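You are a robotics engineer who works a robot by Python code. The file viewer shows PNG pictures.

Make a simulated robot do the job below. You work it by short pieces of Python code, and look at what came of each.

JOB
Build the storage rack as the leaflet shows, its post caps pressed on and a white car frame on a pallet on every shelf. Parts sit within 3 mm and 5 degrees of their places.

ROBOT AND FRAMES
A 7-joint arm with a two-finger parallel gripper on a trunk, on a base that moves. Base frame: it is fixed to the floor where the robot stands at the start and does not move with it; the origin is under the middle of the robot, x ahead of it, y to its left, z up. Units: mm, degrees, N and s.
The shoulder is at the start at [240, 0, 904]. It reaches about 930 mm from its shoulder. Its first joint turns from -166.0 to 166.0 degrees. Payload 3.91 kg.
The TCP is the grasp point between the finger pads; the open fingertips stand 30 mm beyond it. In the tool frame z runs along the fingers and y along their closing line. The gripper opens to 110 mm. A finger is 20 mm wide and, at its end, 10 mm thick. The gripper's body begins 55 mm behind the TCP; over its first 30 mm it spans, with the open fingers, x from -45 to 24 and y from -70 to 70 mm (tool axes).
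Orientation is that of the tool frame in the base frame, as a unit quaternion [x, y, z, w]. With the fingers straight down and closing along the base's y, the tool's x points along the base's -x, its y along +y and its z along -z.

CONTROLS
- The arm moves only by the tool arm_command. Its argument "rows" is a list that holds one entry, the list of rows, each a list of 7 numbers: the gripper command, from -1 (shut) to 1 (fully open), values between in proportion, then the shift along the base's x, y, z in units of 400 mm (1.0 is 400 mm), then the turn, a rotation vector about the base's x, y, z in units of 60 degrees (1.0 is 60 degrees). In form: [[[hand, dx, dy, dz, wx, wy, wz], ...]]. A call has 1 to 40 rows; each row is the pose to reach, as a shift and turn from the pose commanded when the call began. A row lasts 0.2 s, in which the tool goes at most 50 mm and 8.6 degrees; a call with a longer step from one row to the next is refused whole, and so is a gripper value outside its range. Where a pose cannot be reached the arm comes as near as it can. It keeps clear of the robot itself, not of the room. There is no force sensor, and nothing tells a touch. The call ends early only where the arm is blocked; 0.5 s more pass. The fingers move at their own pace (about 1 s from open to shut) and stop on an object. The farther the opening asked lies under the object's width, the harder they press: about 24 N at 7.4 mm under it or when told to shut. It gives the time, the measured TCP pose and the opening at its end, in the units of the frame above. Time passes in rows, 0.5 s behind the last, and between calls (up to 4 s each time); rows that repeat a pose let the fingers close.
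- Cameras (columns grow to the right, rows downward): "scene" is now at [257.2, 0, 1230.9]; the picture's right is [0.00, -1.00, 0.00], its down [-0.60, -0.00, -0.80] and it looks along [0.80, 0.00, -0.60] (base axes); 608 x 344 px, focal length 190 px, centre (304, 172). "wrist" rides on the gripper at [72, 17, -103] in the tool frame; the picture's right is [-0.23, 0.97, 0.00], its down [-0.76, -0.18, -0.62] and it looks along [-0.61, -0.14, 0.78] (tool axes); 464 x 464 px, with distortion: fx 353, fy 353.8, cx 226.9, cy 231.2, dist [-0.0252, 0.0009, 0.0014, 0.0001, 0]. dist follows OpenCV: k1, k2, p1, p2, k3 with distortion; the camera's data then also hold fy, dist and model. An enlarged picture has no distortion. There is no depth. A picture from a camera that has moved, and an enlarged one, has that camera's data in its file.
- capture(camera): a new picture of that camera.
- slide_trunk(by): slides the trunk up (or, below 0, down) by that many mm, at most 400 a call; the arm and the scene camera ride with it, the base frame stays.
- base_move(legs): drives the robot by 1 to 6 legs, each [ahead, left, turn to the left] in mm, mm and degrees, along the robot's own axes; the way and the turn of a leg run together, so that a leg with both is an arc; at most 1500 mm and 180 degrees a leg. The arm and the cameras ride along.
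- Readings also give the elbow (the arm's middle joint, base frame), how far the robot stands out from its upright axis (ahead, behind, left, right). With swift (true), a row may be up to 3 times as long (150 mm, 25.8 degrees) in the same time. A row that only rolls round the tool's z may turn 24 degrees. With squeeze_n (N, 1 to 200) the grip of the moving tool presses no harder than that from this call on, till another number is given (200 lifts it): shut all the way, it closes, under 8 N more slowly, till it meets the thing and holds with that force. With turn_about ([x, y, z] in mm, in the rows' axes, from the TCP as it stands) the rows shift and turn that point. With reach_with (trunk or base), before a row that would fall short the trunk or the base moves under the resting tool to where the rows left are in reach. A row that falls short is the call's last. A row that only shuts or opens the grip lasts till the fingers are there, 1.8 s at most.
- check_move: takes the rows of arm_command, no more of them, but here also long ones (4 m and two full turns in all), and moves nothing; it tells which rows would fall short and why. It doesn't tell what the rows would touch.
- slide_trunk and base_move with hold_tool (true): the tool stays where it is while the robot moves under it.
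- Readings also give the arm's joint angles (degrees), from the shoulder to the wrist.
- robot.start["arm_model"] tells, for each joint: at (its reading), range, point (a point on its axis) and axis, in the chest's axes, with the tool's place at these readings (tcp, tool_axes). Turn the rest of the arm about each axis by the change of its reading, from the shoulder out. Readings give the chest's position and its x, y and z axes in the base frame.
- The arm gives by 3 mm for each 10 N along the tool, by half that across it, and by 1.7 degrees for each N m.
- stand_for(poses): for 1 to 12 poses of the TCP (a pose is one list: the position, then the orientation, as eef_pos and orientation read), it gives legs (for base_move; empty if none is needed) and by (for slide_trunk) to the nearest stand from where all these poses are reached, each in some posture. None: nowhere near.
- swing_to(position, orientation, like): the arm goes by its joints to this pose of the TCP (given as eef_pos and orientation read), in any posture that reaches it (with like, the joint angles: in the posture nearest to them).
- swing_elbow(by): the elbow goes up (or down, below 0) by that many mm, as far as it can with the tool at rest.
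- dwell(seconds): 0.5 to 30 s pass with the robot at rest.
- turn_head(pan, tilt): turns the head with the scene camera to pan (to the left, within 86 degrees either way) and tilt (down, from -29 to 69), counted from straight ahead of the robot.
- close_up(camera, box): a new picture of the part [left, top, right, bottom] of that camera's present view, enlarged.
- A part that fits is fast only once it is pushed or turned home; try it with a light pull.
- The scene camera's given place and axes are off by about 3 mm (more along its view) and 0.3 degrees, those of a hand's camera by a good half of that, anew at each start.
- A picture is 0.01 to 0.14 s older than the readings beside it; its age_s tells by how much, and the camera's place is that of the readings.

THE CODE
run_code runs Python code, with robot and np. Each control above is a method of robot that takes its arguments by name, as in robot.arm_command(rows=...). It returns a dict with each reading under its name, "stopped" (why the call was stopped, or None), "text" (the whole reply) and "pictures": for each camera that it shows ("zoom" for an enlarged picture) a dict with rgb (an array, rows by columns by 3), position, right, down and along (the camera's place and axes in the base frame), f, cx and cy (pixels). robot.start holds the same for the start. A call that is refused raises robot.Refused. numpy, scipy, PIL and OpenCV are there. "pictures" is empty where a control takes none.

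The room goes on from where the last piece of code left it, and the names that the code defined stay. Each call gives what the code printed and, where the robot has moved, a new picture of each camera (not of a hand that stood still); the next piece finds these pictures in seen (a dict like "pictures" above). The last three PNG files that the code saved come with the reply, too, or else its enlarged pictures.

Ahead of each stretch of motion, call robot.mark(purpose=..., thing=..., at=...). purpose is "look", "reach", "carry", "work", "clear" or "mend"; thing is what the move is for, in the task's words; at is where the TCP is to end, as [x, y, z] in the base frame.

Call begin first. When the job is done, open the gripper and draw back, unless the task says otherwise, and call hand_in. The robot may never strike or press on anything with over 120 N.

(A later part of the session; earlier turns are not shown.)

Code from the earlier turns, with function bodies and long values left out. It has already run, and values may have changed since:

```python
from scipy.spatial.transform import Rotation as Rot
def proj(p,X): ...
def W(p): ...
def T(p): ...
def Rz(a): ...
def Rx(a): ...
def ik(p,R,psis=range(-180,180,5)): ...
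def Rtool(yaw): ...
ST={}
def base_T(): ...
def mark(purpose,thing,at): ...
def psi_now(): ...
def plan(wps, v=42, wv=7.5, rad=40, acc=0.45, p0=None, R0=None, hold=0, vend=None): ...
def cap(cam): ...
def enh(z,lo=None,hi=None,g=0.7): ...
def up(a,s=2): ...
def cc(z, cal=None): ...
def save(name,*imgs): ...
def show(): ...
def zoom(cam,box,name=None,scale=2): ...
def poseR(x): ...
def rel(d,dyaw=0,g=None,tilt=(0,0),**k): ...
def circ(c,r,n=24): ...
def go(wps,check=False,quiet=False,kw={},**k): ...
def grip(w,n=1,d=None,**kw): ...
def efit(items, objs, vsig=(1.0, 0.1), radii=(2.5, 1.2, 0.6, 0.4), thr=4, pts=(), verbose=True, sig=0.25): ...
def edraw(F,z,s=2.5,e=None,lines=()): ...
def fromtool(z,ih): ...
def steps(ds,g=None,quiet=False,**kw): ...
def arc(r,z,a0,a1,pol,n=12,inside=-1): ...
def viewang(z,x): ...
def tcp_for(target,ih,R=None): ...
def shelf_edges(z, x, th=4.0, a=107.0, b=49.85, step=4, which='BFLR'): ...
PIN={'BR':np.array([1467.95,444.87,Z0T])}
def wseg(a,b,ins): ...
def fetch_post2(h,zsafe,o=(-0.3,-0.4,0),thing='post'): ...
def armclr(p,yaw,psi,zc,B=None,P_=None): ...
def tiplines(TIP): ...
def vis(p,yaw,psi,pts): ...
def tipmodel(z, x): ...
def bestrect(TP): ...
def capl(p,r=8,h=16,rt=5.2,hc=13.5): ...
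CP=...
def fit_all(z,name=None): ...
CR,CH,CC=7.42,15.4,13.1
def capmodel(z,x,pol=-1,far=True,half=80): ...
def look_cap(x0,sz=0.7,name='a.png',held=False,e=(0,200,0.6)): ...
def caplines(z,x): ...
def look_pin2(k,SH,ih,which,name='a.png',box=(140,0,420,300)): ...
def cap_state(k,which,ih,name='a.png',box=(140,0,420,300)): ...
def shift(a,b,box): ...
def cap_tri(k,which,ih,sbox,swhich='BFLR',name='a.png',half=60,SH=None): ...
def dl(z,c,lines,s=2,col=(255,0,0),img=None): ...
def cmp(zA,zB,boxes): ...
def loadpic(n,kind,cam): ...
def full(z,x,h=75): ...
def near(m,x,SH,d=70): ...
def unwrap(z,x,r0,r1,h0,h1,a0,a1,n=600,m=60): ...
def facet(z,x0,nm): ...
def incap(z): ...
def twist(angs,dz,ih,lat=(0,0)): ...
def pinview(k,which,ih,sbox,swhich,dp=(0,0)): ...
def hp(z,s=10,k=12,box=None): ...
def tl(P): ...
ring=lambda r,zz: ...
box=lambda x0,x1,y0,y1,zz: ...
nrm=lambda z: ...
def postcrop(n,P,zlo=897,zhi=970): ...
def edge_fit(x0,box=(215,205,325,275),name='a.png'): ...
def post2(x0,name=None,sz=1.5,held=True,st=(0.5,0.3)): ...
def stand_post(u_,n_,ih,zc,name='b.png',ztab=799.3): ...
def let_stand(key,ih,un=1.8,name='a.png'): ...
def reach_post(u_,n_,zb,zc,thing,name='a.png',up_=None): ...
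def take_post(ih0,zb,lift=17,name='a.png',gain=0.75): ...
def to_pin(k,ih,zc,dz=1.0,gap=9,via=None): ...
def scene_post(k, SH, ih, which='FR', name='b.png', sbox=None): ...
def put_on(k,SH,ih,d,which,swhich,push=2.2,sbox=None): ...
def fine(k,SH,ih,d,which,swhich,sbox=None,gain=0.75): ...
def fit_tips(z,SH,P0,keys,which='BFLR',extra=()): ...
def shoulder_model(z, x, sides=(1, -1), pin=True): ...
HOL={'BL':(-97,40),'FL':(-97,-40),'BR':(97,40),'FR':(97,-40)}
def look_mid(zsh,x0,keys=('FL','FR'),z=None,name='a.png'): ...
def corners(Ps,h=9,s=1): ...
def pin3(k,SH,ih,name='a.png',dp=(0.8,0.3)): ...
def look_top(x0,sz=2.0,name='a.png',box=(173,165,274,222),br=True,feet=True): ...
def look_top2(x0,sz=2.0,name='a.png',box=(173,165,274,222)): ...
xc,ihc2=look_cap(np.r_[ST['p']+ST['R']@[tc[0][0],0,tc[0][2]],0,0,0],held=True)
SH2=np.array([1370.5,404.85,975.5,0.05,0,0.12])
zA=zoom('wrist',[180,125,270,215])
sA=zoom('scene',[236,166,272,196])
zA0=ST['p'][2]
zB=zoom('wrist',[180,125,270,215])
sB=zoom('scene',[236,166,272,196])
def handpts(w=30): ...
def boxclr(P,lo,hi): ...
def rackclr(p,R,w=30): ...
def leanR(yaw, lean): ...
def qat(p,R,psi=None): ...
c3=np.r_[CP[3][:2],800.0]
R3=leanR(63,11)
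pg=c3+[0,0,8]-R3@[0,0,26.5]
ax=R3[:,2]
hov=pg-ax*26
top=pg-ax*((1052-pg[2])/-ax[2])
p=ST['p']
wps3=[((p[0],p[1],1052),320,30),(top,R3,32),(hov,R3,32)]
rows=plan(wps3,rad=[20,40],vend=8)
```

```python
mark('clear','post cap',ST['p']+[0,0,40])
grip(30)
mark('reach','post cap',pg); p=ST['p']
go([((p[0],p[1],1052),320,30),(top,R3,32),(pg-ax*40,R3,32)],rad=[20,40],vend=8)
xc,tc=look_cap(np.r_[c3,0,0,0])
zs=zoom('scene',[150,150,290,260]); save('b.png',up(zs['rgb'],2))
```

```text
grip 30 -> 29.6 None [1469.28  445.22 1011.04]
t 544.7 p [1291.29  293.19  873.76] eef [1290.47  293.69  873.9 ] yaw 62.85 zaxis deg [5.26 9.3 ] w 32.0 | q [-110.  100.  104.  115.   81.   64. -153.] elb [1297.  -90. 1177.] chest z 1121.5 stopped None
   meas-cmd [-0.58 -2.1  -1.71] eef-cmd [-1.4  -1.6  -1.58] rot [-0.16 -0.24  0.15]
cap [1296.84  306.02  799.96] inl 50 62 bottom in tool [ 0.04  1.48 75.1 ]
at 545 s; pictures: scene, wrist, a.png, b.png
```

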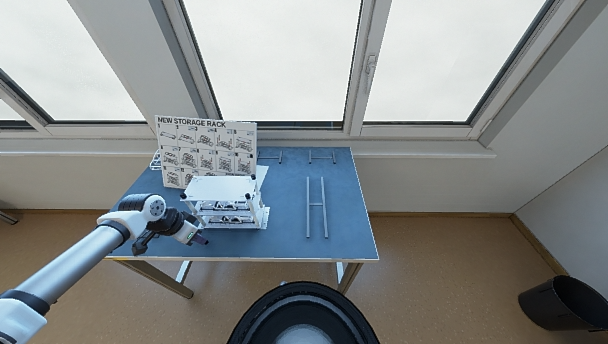

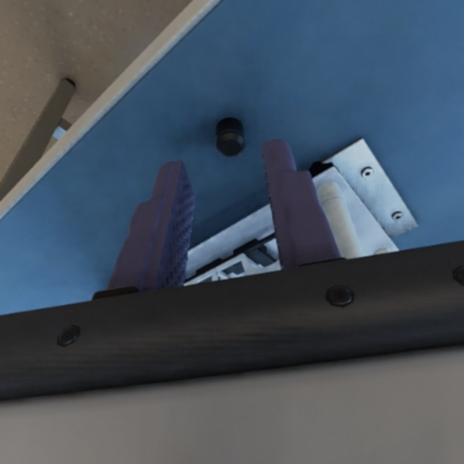

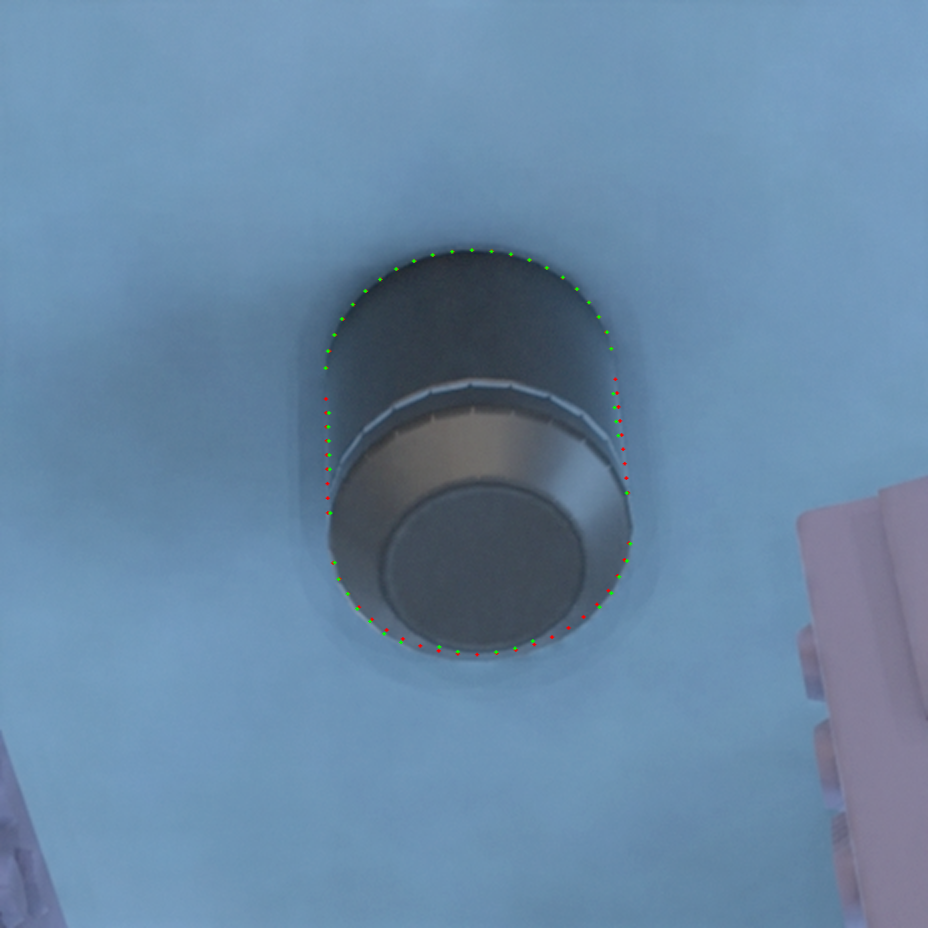

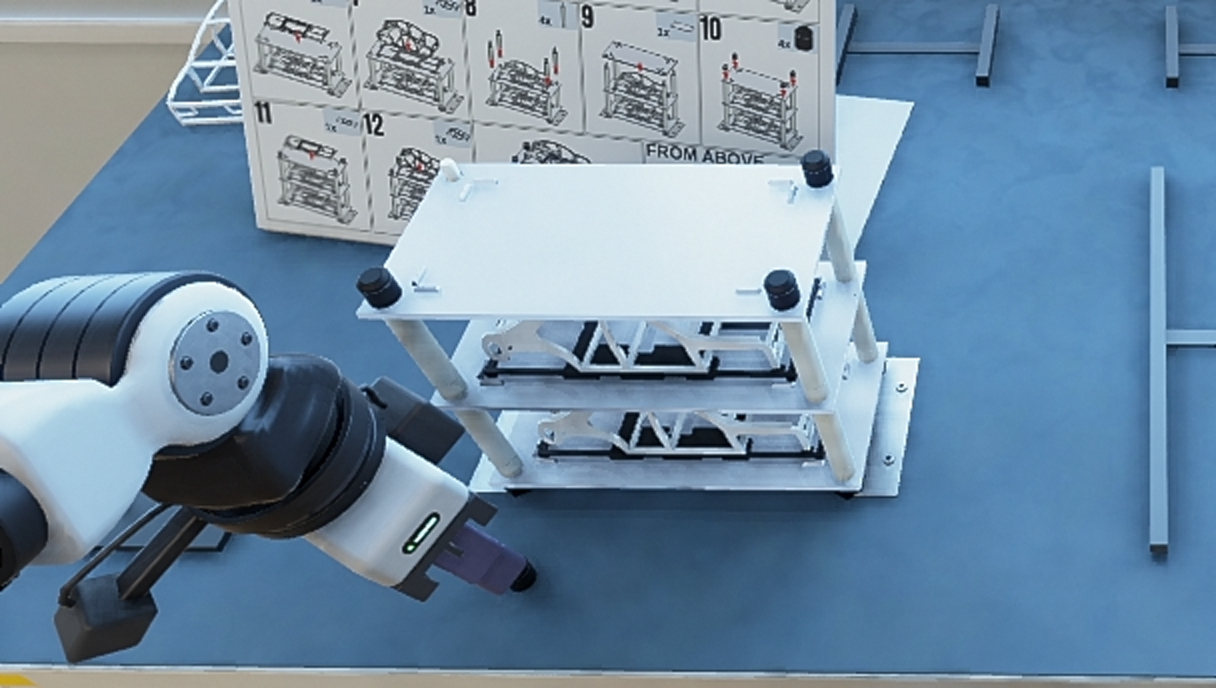

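```python
tt=np.array([0,0,26.6])+ST['R'].T@[0,0,-8]; print(tt)
d=ST['R']@(tc[0]-tt); print(d)
go([rel(d,g=26)],vend=5,v=25)
xc,tc=look_cap(np.r_[ST['p']+ST['R']@tt,0,0,0],name=None)
dd=ST['R']@(tc[0]-tt); print('rest',dd)
assert abs(tc[0][1])<2.0 and abs(dd[2])<1.6
grip(0)
xc,ihc3=look_cap(np.r_[ST['p']+ST['R']@[tc[0][0],0,tc[0][2]],0,0,0],held=True)
```

```text
[ 1.49  0.06 34.46]
[  3.11   8.51 -39.66]
t 546.3 p [1293.96  302.05  834.33] eef [1294.06  301.51  835.5 ] yaw 62.79 zaxis deg [5.22 9.31] w 26.8 | q [-108.   97.  108.  113.   85.   61. -154.] elb [1288.  -74. 1156.] chest z 1120.2 stopped None
   meas-cmd [-1.03 -1.75 -1.48] eef-cmd [-0.93 -2.29 -0.31] rot [-0.15 -0.2   0.1 ]
cap [1296.27  305.69  799.85] inl 53 62 bottom in tool [ 2.2  -0.16 34.68]
rest [-0.11 -0.68 -0.35]
grip 0 -> 14.0 None [1293.86  302.01  834.33]
cap [1295.72  305.82  800.  ] inl 33 38 bottom in tool [ 2.22  0.32 34.52]
at 547 s; pictures: scene, wrist, a.png
```

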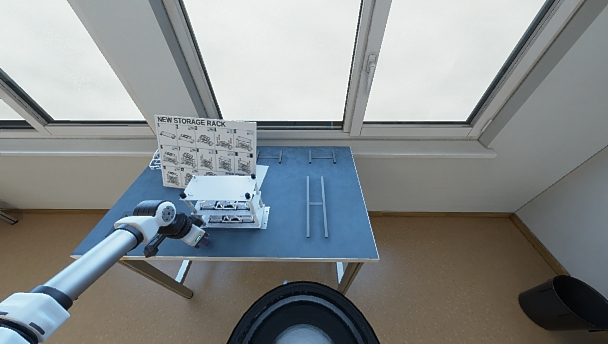

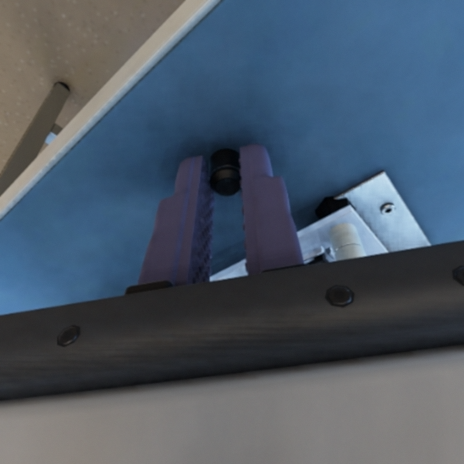

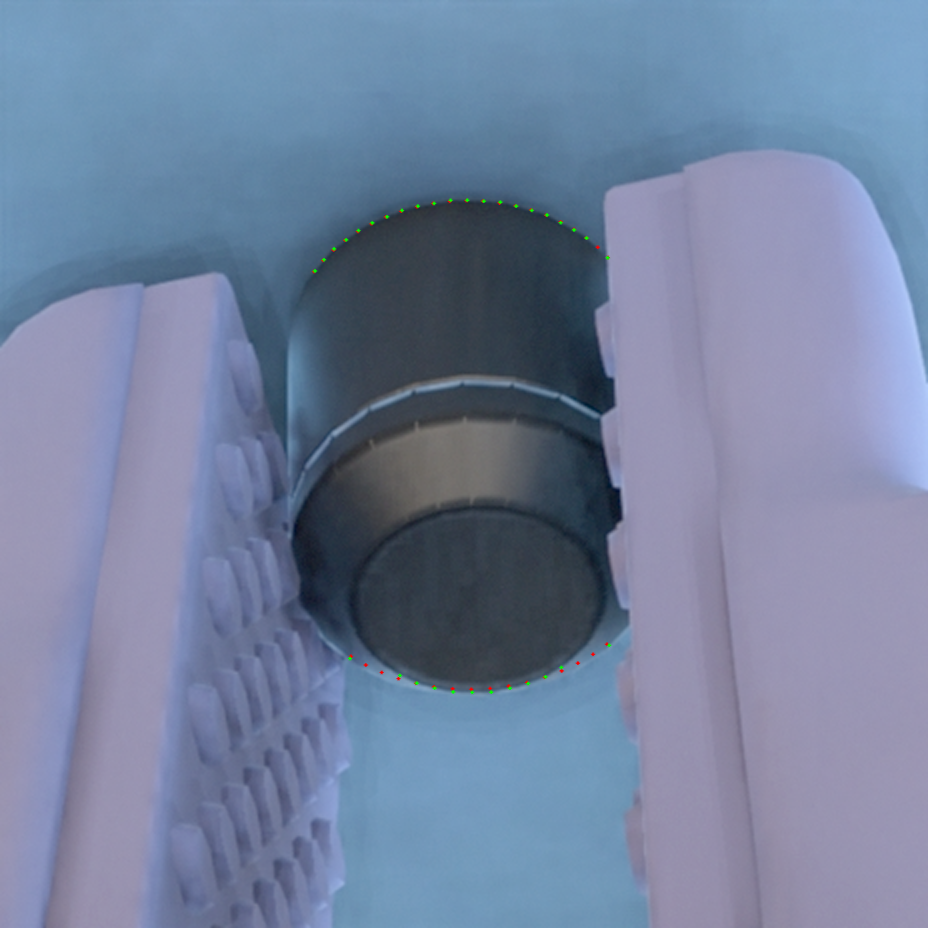

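```python
R4=Rz(345-63)@ST['R']; ax=ST['R'][:,2]; p=ST['p']
tg=tcp_for(PIN['BL']+[1.0,0.8,2.0+19],ihc3,R4); mark('carry','post cap',tg-[0,0,19])
wps=[(p-ax*((1054-p[2])/-ax[2]),ST['R'],0),((tg[0],tg[1],1054),R4,0),(tg,R4,0)]
rows=plan(wps,rad=[35,12],vend=6)
print([round(rackclr(ST['p']+T(np.array(r[1:4])*400),Rot.from_rotvec(T(np.radians(np.array(r[4:7])*60))).as_matrix()@ST['R'],14)) for r in rows])
go(wps,rad=[35,12],vend=6,check=True)
print('cap axis',(ST['R']@ihc3[1])[:,2])
d3,F=pinview('BL','BFL',ihc3,[172,168,275,228],'BFLR')
```

```text
[16, 20, 27, 43, 57, 63, 63, 50, 39, 34, 31, 31, 31, 31, 31, 31, 31, 30, 19, 10, 7]
t 551.5 p [1269.01  445.65 1031.25] eef [1269.1   445.81 1031.2 ] yaw -14.94 zaxis deg [10.36 -2.82] w 14.0 | q [-79. 102.  89.  75.  69.  98. -71.] elb [1298.  103. 1197.] chest z 1123.3 stopped None
   meas-cmd [-2.41 -2.62 -1.09] eef-cmd [-2.33 -2.46 -1.15] rot [ 0.07 -0.05  0.43]
cap axis [-0.   -0.01  1.  ]
tri need [ -0.67  -0.35 -17.48] ['29/38', '78/80', '250/281', '26/27']
at 552 s; pictures: scene, wrist, a.png, b.png
```

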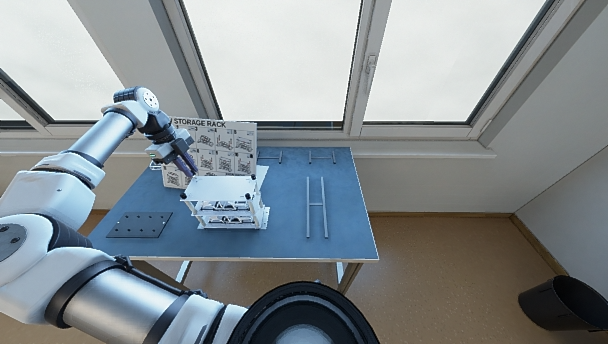

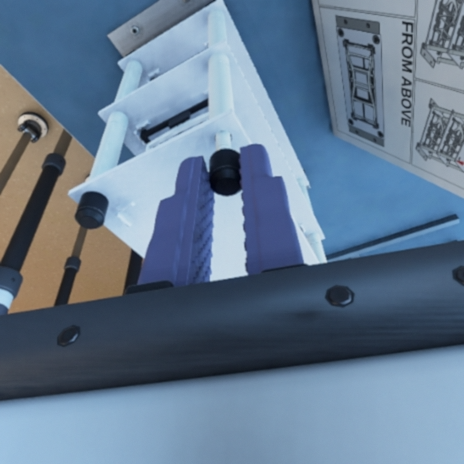

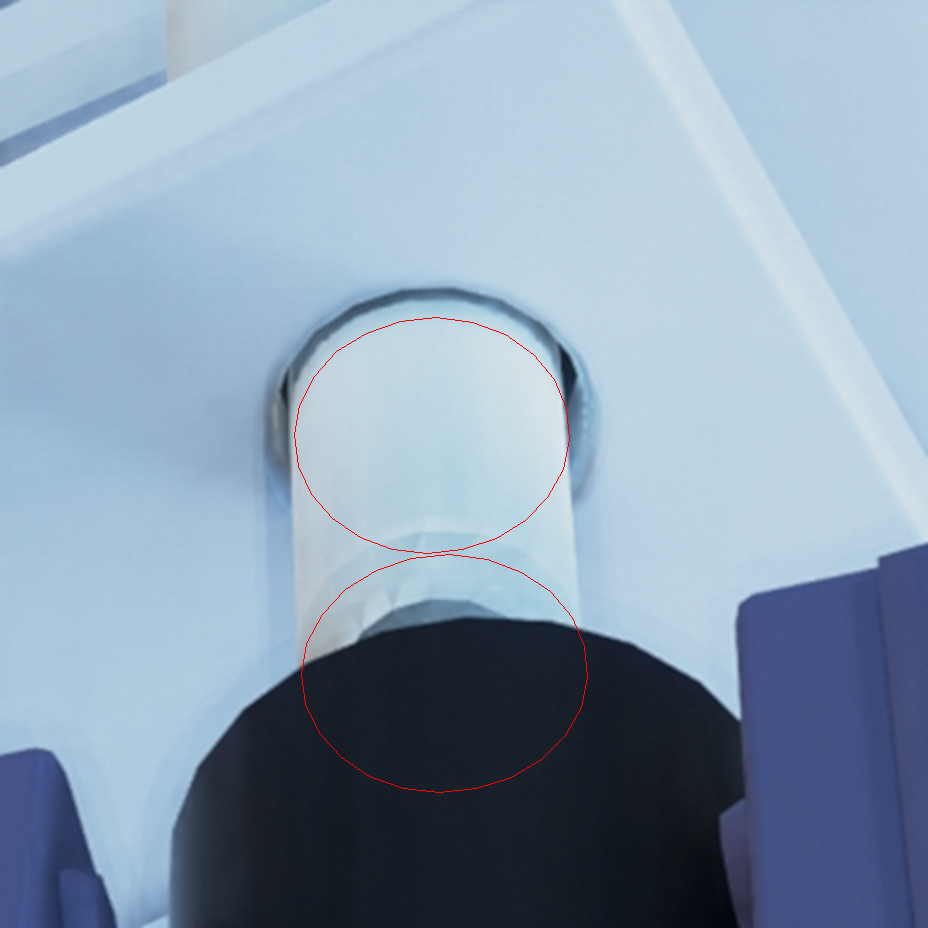

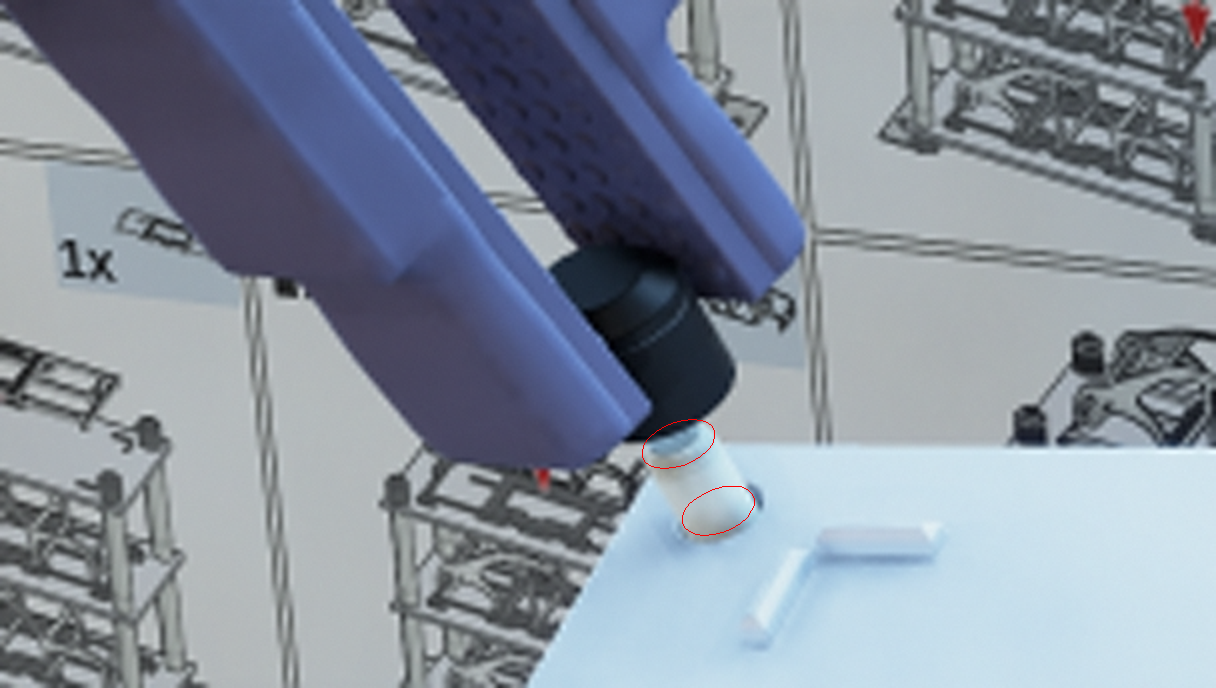

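```python
PIN['BL']=PIN['BL']+[-0.35,-0.15,0]
steps([np.array([-0.75,-0.4,-4.8])*f for f in (0.55,1)],quiet=True)
d3,F=pinview('BL','BFL',ihc3,[172,168,275,228],'BFLR')
```

```text
tri need [ -4.32  -1.11 -15.52] ['37/38', '46/56', '253/284', '4/6']
at 552 s; pictures: scene, wrist, a.png, b.png
```

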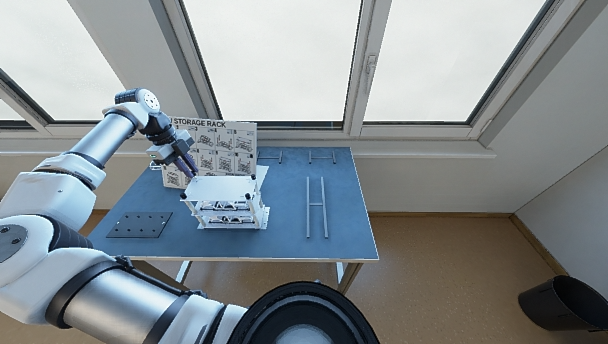

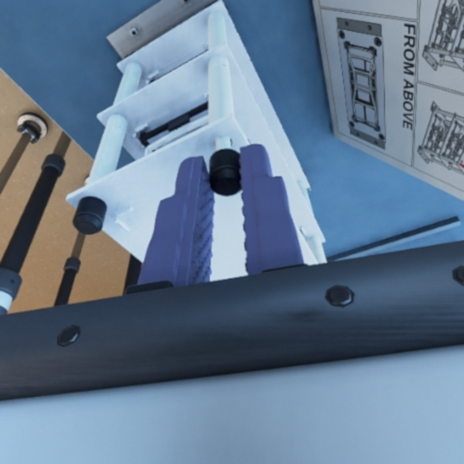

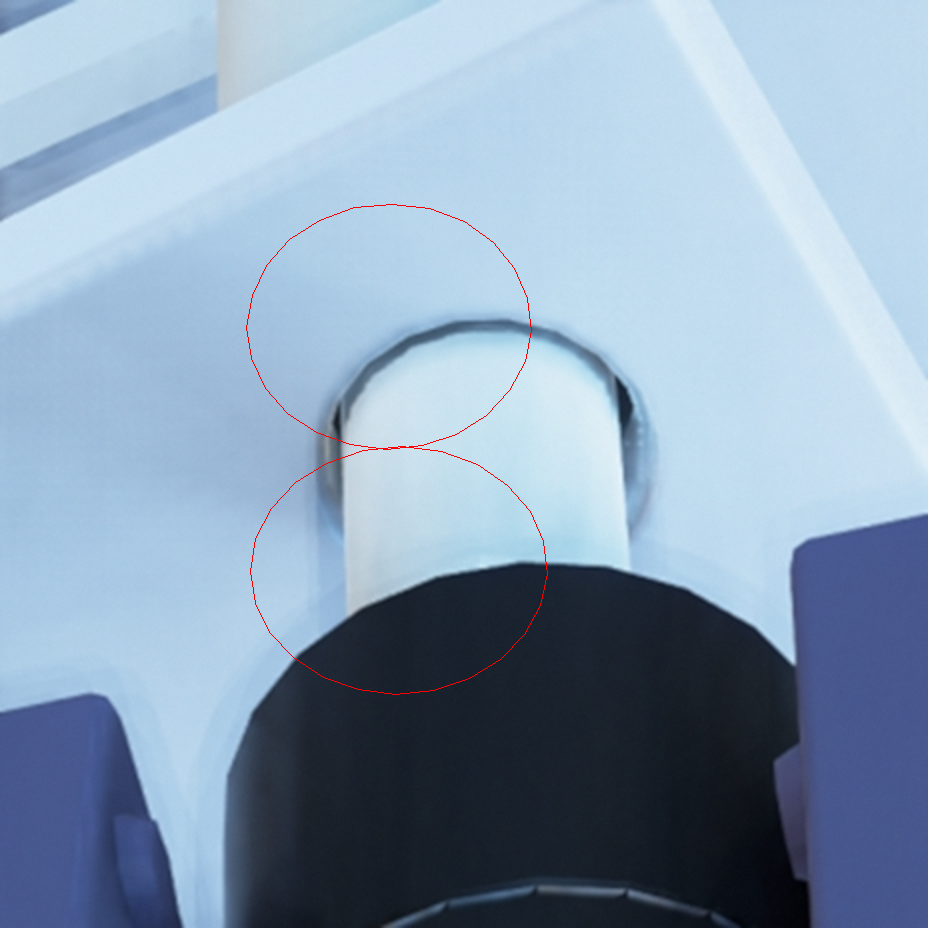

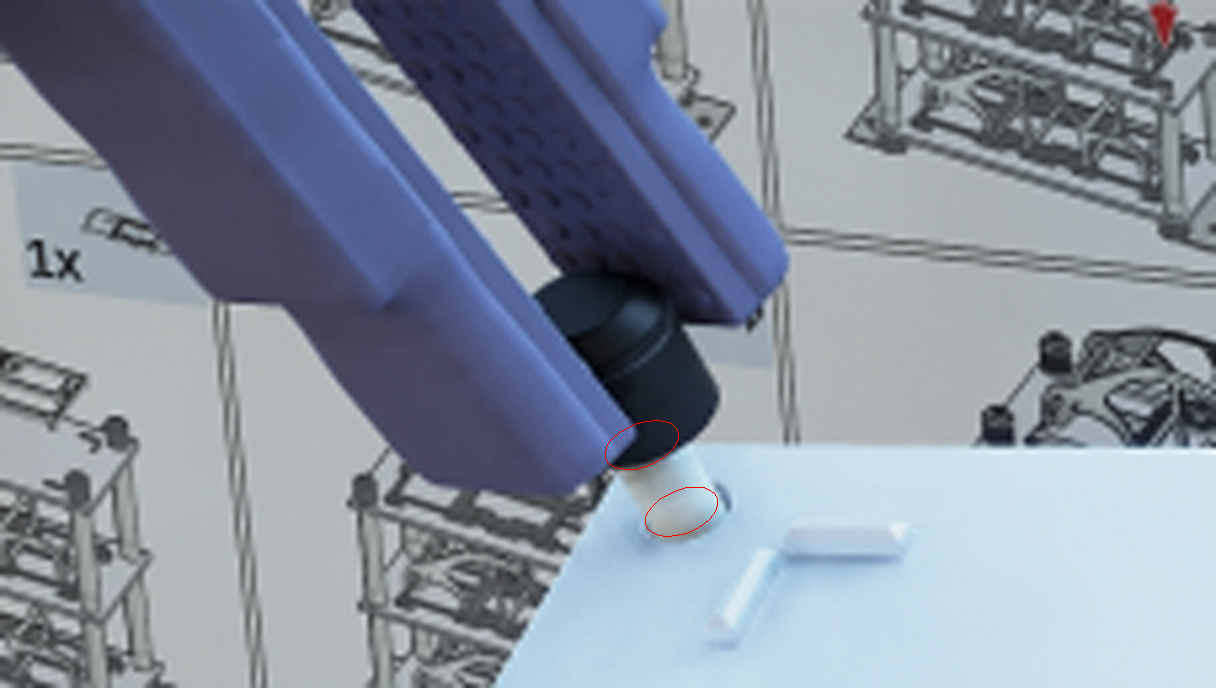

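```python
def cap_tri2(k,ih,off,sbox=(172,168,275,228),swhich='BFLR',half=60,hole=True,which=None,name='a.png'):
    off=np.array(off,float); w0=cap('wrist'); x0=fromtool(w0,ih); x0[3:]=0
    c=proj(cc(w0),x0[:3]+[0,0,8])[0]; zc_=zoom('wrist',[c[0]-45,c[1]-45,c[0]+45,c[1]+45]); a,_=viewang(zc_,x0)
    Hc=SH2[:3]+poseR(SH2)@[*HOL[k],0]
    cw=proj(cc(w0),Hc+off+[0,0,4])[0]; zp=zoom('wrist',[cw[0]-25,cw[1]-25,cw[0]+25,cw[1]+25]); zw=zoom('wrist',(60,0,360,300))
    for z in (zc_,zp,zw): z['position']=np.array(z['position'],float)-W(off)
    x0[:3]-=off
    mw=arc(CR,0,a-55,a+55,-1,22)+arc(CR,CC,a+135,a+225,-1,16)
    ah,_=viewang(zp,np.r_[Hc,0,0,0]); mh=arc(4.02,0,ah-75,ah+75,-1,26)
    for s in mh: s[:3]+=[*HOL[k],0]
    zs=zoom('scene',list(sbox)); c=proj(cc(cap('scene')),x0[:3]+[0,0,5])[0]; zs2=zoom('scene',[c[0]-16,c[1]-10,c[0]+16,c[1]+10]); a2,_=viewang(zs2,x0)
    it=[(zc_,'c',mw),(zs,'sh',shelf_edges(zs,SH2,which=swhich,step=2.5)),(zs2,'c',arc(CR,0,a2-half,a2+half,-1,30))]
    if hole: it.append((zp,'sh',mh))
    if which: it.append((zw,'sh',shelf_edges(zw,SH2,which=which,step=2.5)))
    F=efit(it,{'c':(x0,[2,2,2,0.01,0.01,0.001]),'sh':(SH2,[0.01]*6)},vsig=(1.5,0.12),radii=(2,1.2,0.7,0.4),thr=2,verbose=False)
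    d=PIN[k]-F['c'][:3]; print('need',d,[f'{(abs(e)<0.25).sum()}/{len(e)}' for e in F['_er']],'arm offset',off-(F['_cam'](zp)['position']-cc(zp)['position']))
    L=[circ(PIN[k],3.5),circ(PIN[k]+[0,0,10],3.5)]
    if name: save(name,edraw(F,zp,1.5,lines=L)[:688],edraw(F,zs2,2,lines=L))
    return d,F
d3,F=cap_tri2('BL',ihc3,(1.5,1.0,2.0))
```

```text
need [ -1.24  -0.44 -13.82] ['38/38', '252/284', '26/26', '26/26'] arm offset [-0.12  0.48  4.1 ]
at 552 s; pictures: a.png
```

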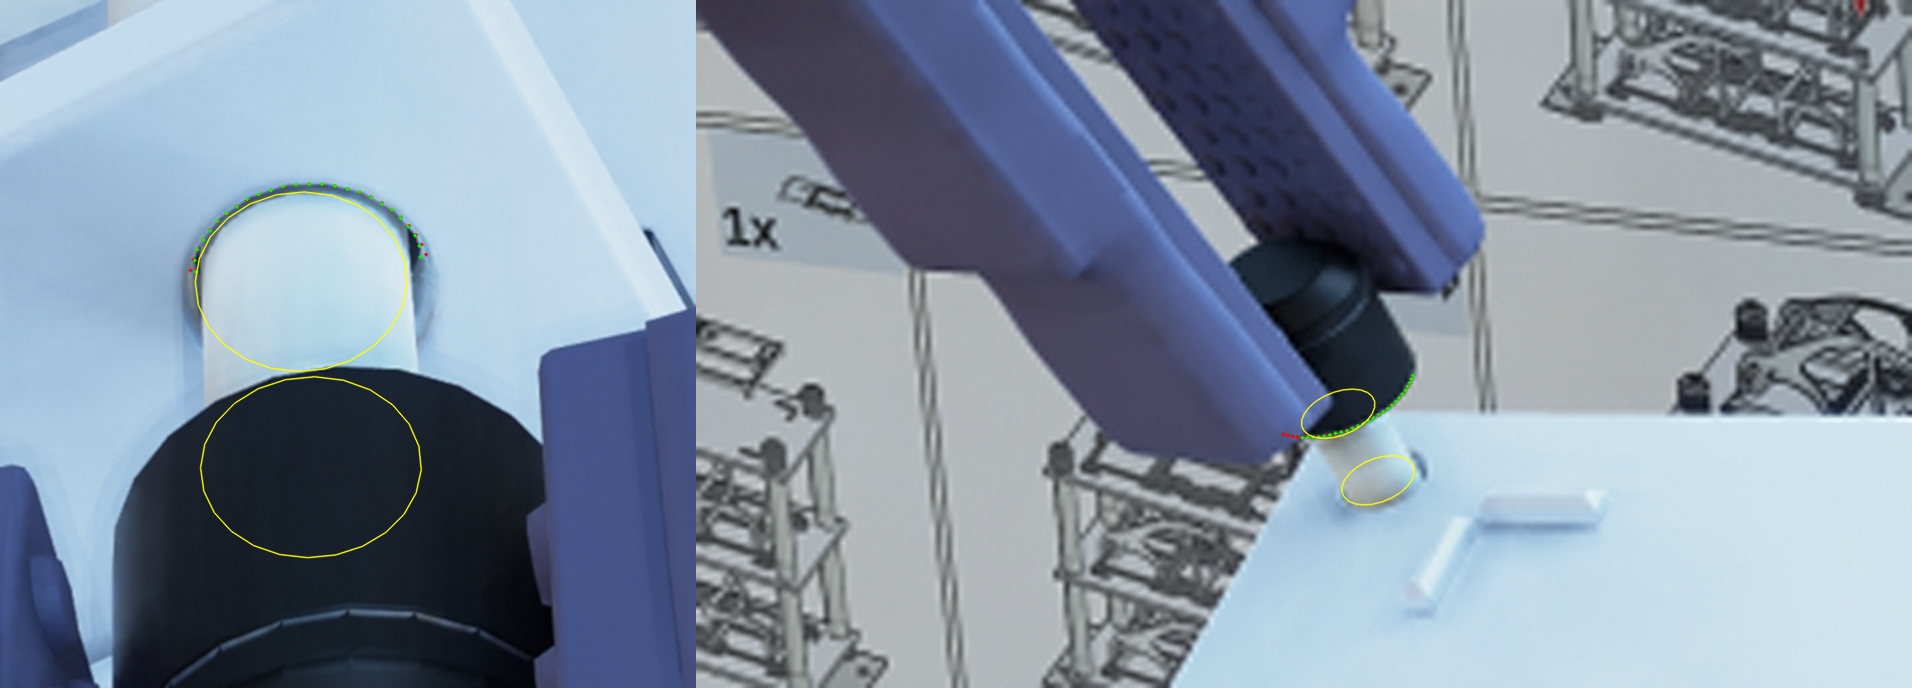

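```python
PIN['BL']=PIN['BL']+[0.1,0.12,0]
steps([(-0.85,-0.2,-1.5)],quiet=True)
d3,F=cap_tri2('BL',ihc3,(0,0.5,4.0))
```

```text
need [ 2.04 -3.26 -9.24] ['38/38', '261/278', '24/25', '13/15'] arm offset [ 0.64 -1.72  5.5 ]
at 553 s; pictures: scene, wrist, a.png
```

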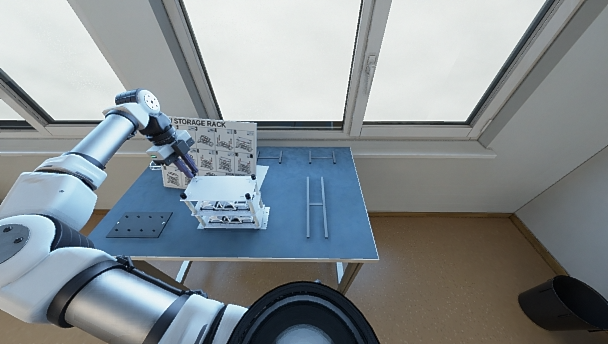

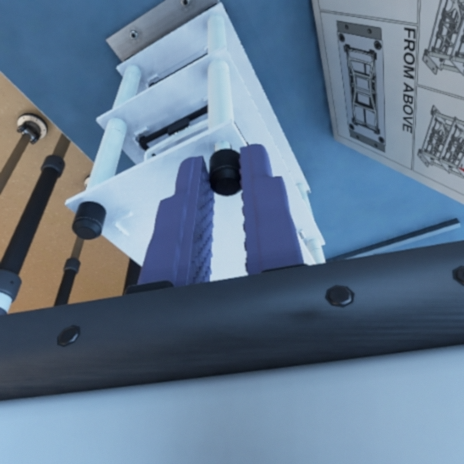

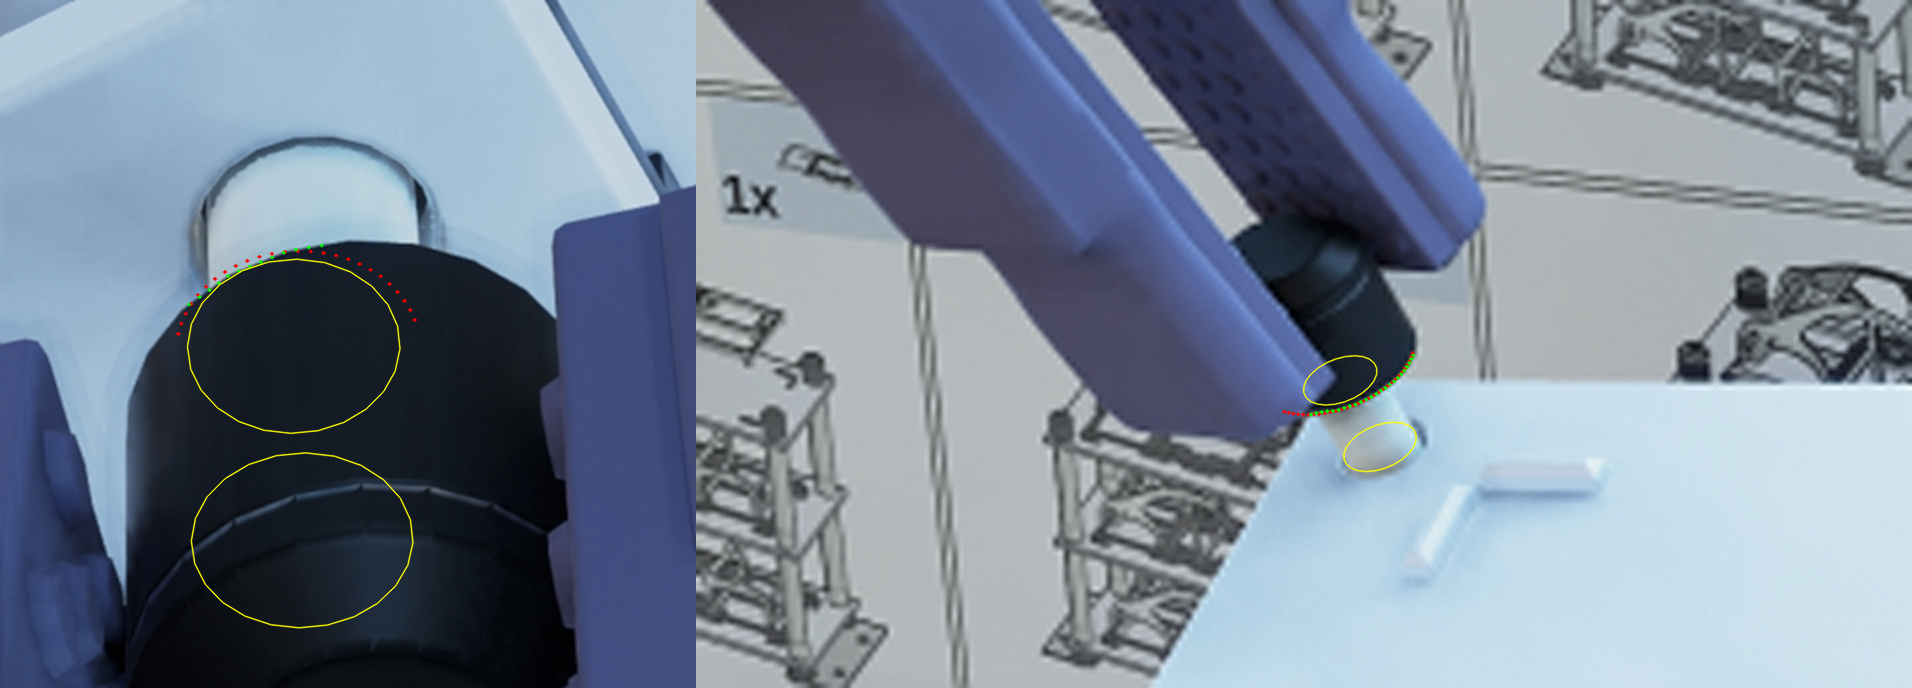

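```python
show()
d3,F=cap_tri2('BL',ihc3,(-2.0,0.8,3.0))
```

```text
t 552.7 p [1267.97  446.75 1024.13] eef [1268.78  447.62 1024.2 ] yaw -14.93 zaxis deg [10.28 -2.82] w 14.0 | q [-79. 102.  89.  75.  69.  98. -71.] elb [1299.  101. 1191.] chest z 1123.2 stopped None
need [  0.02  -1.32 -11.55] ['37/38', '261/283', '25/26', '26/26'] arm offset [-1.44  0.14  3.32]
at 553 s; pictures: a.png
```

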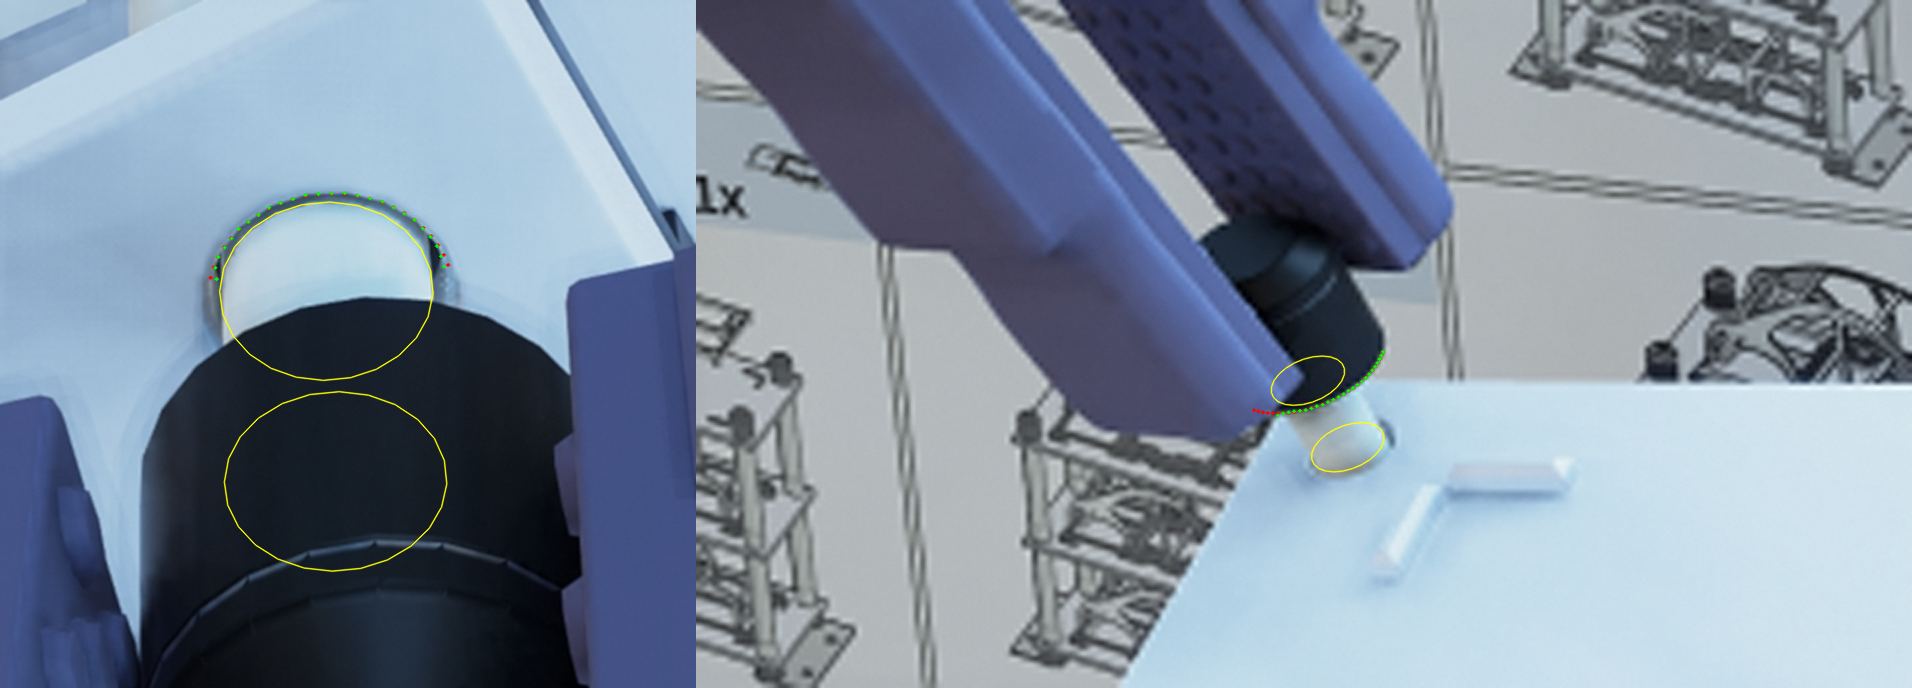

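```python
steps([(0.1,-0.95,0)],quiet=True)
d3,F=cap_tri2('BL',ihc3,(-1.6,0.4,3.2))
```

```text
need [  0.02   0.89 -11.46] ['37/38', '252/278', '25/25', '26/26'] arm offset [-1.15  1.42  4.02]
at 553 s; pictures: scene, wrist, a.png
```

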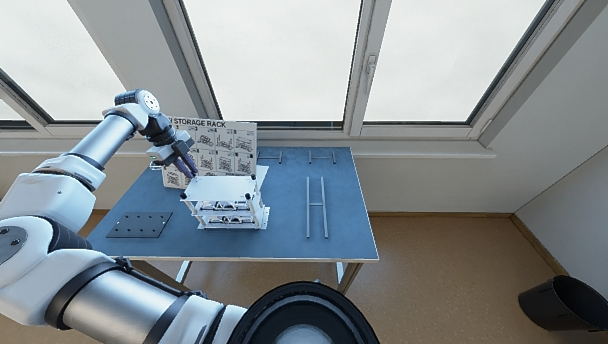

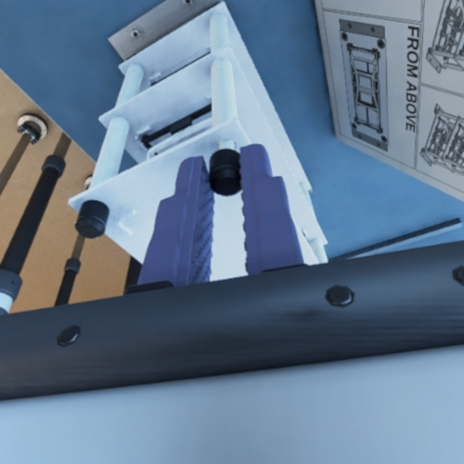

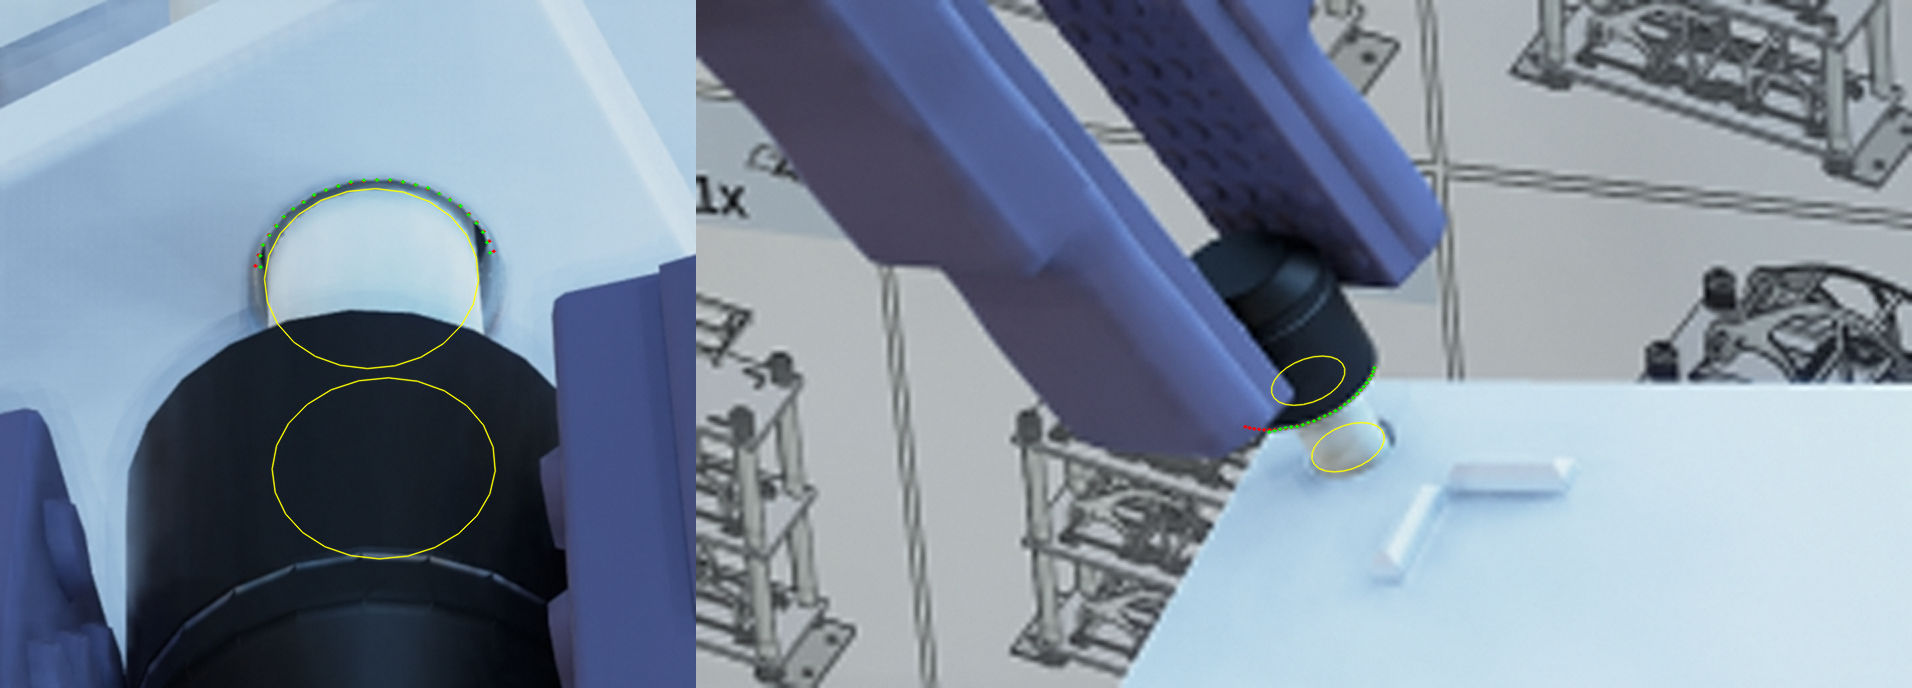

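```python
mark('work','post cap',ST['p']-[0,0,11.5]); z0=(ST['p'][2]+ST['pe'][2])/2
steps([(0,0.35,-2.2),(0,0.4,-5.0)],quiet=True)
m=z0-(ST['p'][2]+ST['pe'][2])/2; print('moved',m)
assert m>3.6
steps([(0,0,-v) for v in (3.5,7,10,12.5,14.2,14.2)])
print('moved',z0-(ST['p'][2]+ST['pe'][2])/2)
xc,t=look_cap(np.r_[ST['p']+ST['R']@ihc3[0],0,0,0],held=True,name='b.png')
zA=zoom('wrist',[165,105,285,225]); sA=zoom('scene',[172,166,212,196]); zA0=(ST['p'][2]+ST['pe'][2])/2
save('a.png',up(sA['rgb'],2))
```

```text
moved 5.25236996848389
t 555.1 p [1269.29  445.73 1013.1 ] eef [1268.67  444.24 1014.  ] yaw -14.93 zaxis deg [10.25 -2.53] w 14.0 | q [-80. 101.  90.  76.  70.  96. -71.] elb [1297.   99. 1189.] chest z 1123.1 stopped None
   meas-cmd [-0.64 -1.39  6.25] eef-cmd [-1.26 -2.88  7.15] rot [0.36 0.06 0.49]
moved 11.649496964891341
cap [1273.24  445.09  979.07] inl 38 38 bottom in tool [ 2.35  0.28 34.18]
at 555 s; pictures: scene, wrist, b.png, a.png
```

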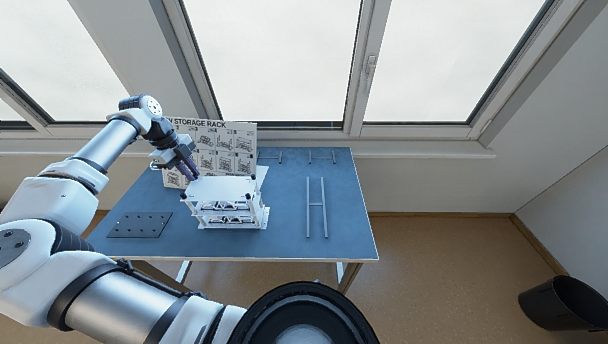

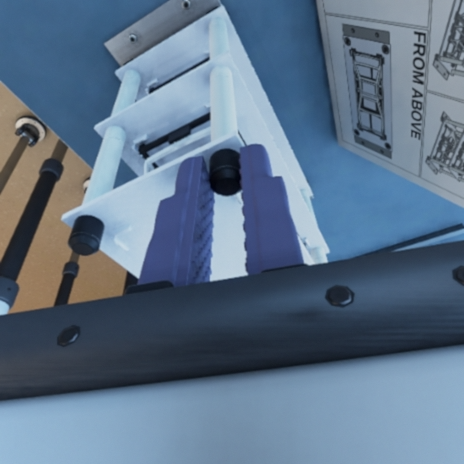

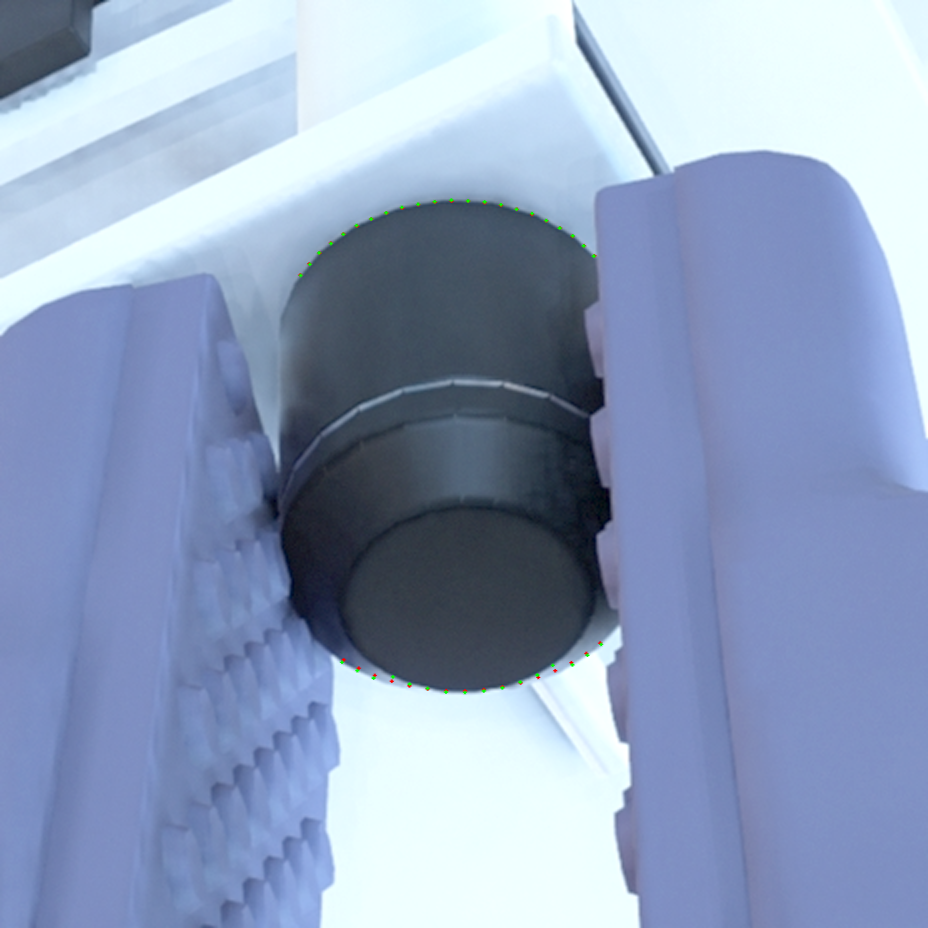

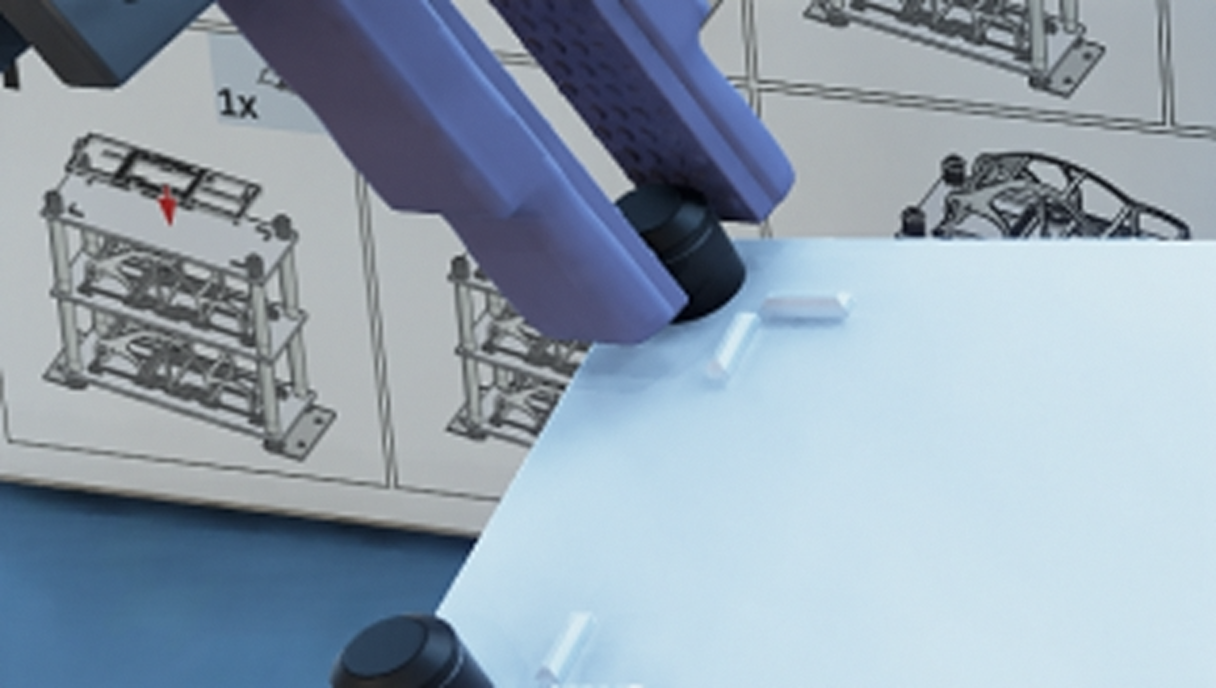

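```python
wA=zoom('wrist',[140,10,300,170])
steps([(0,0,v) for v in (3.5,7,9.6,11.6)])
print('rose',(ST['p'][2]+ST['pe'][2])/2-zA0)
zB=zoom('wrist',[165,105,285,225]); sB=zoom('scene',[172,166,212,196]); wB=zoom('wrist',[140,10,300,170])
save('a.png',zA['rgb'],zB['rgb']); save('b.png',up(sA['rgb'],1.5),up(sB['rgb'],1.5)); save('c.png',enh(wA,100,255,1.3),enh(wB,100,255,1.3))
```

```text
t 556.2 p [1268.34  445.49 1018.87] eef [1268.95  444.54 1018.1 ] yaw -14.96 zaxis deg [10.2  -2.75] w 14.0 | q [-80. 101.  89.  76.  69.  97. -71.] elb [1297.  102. 1193.] chest z 1122.9 stopped None
   meas-cmd [-1.59 -1.63  0.42] eef-cmd [-0.97 -2.58 -0.35] rot [0.15 0.11 0.42]
rose 4.935302349514814
at 556 s; pictures: scene, wrist, a.png, b.png, c.png
```

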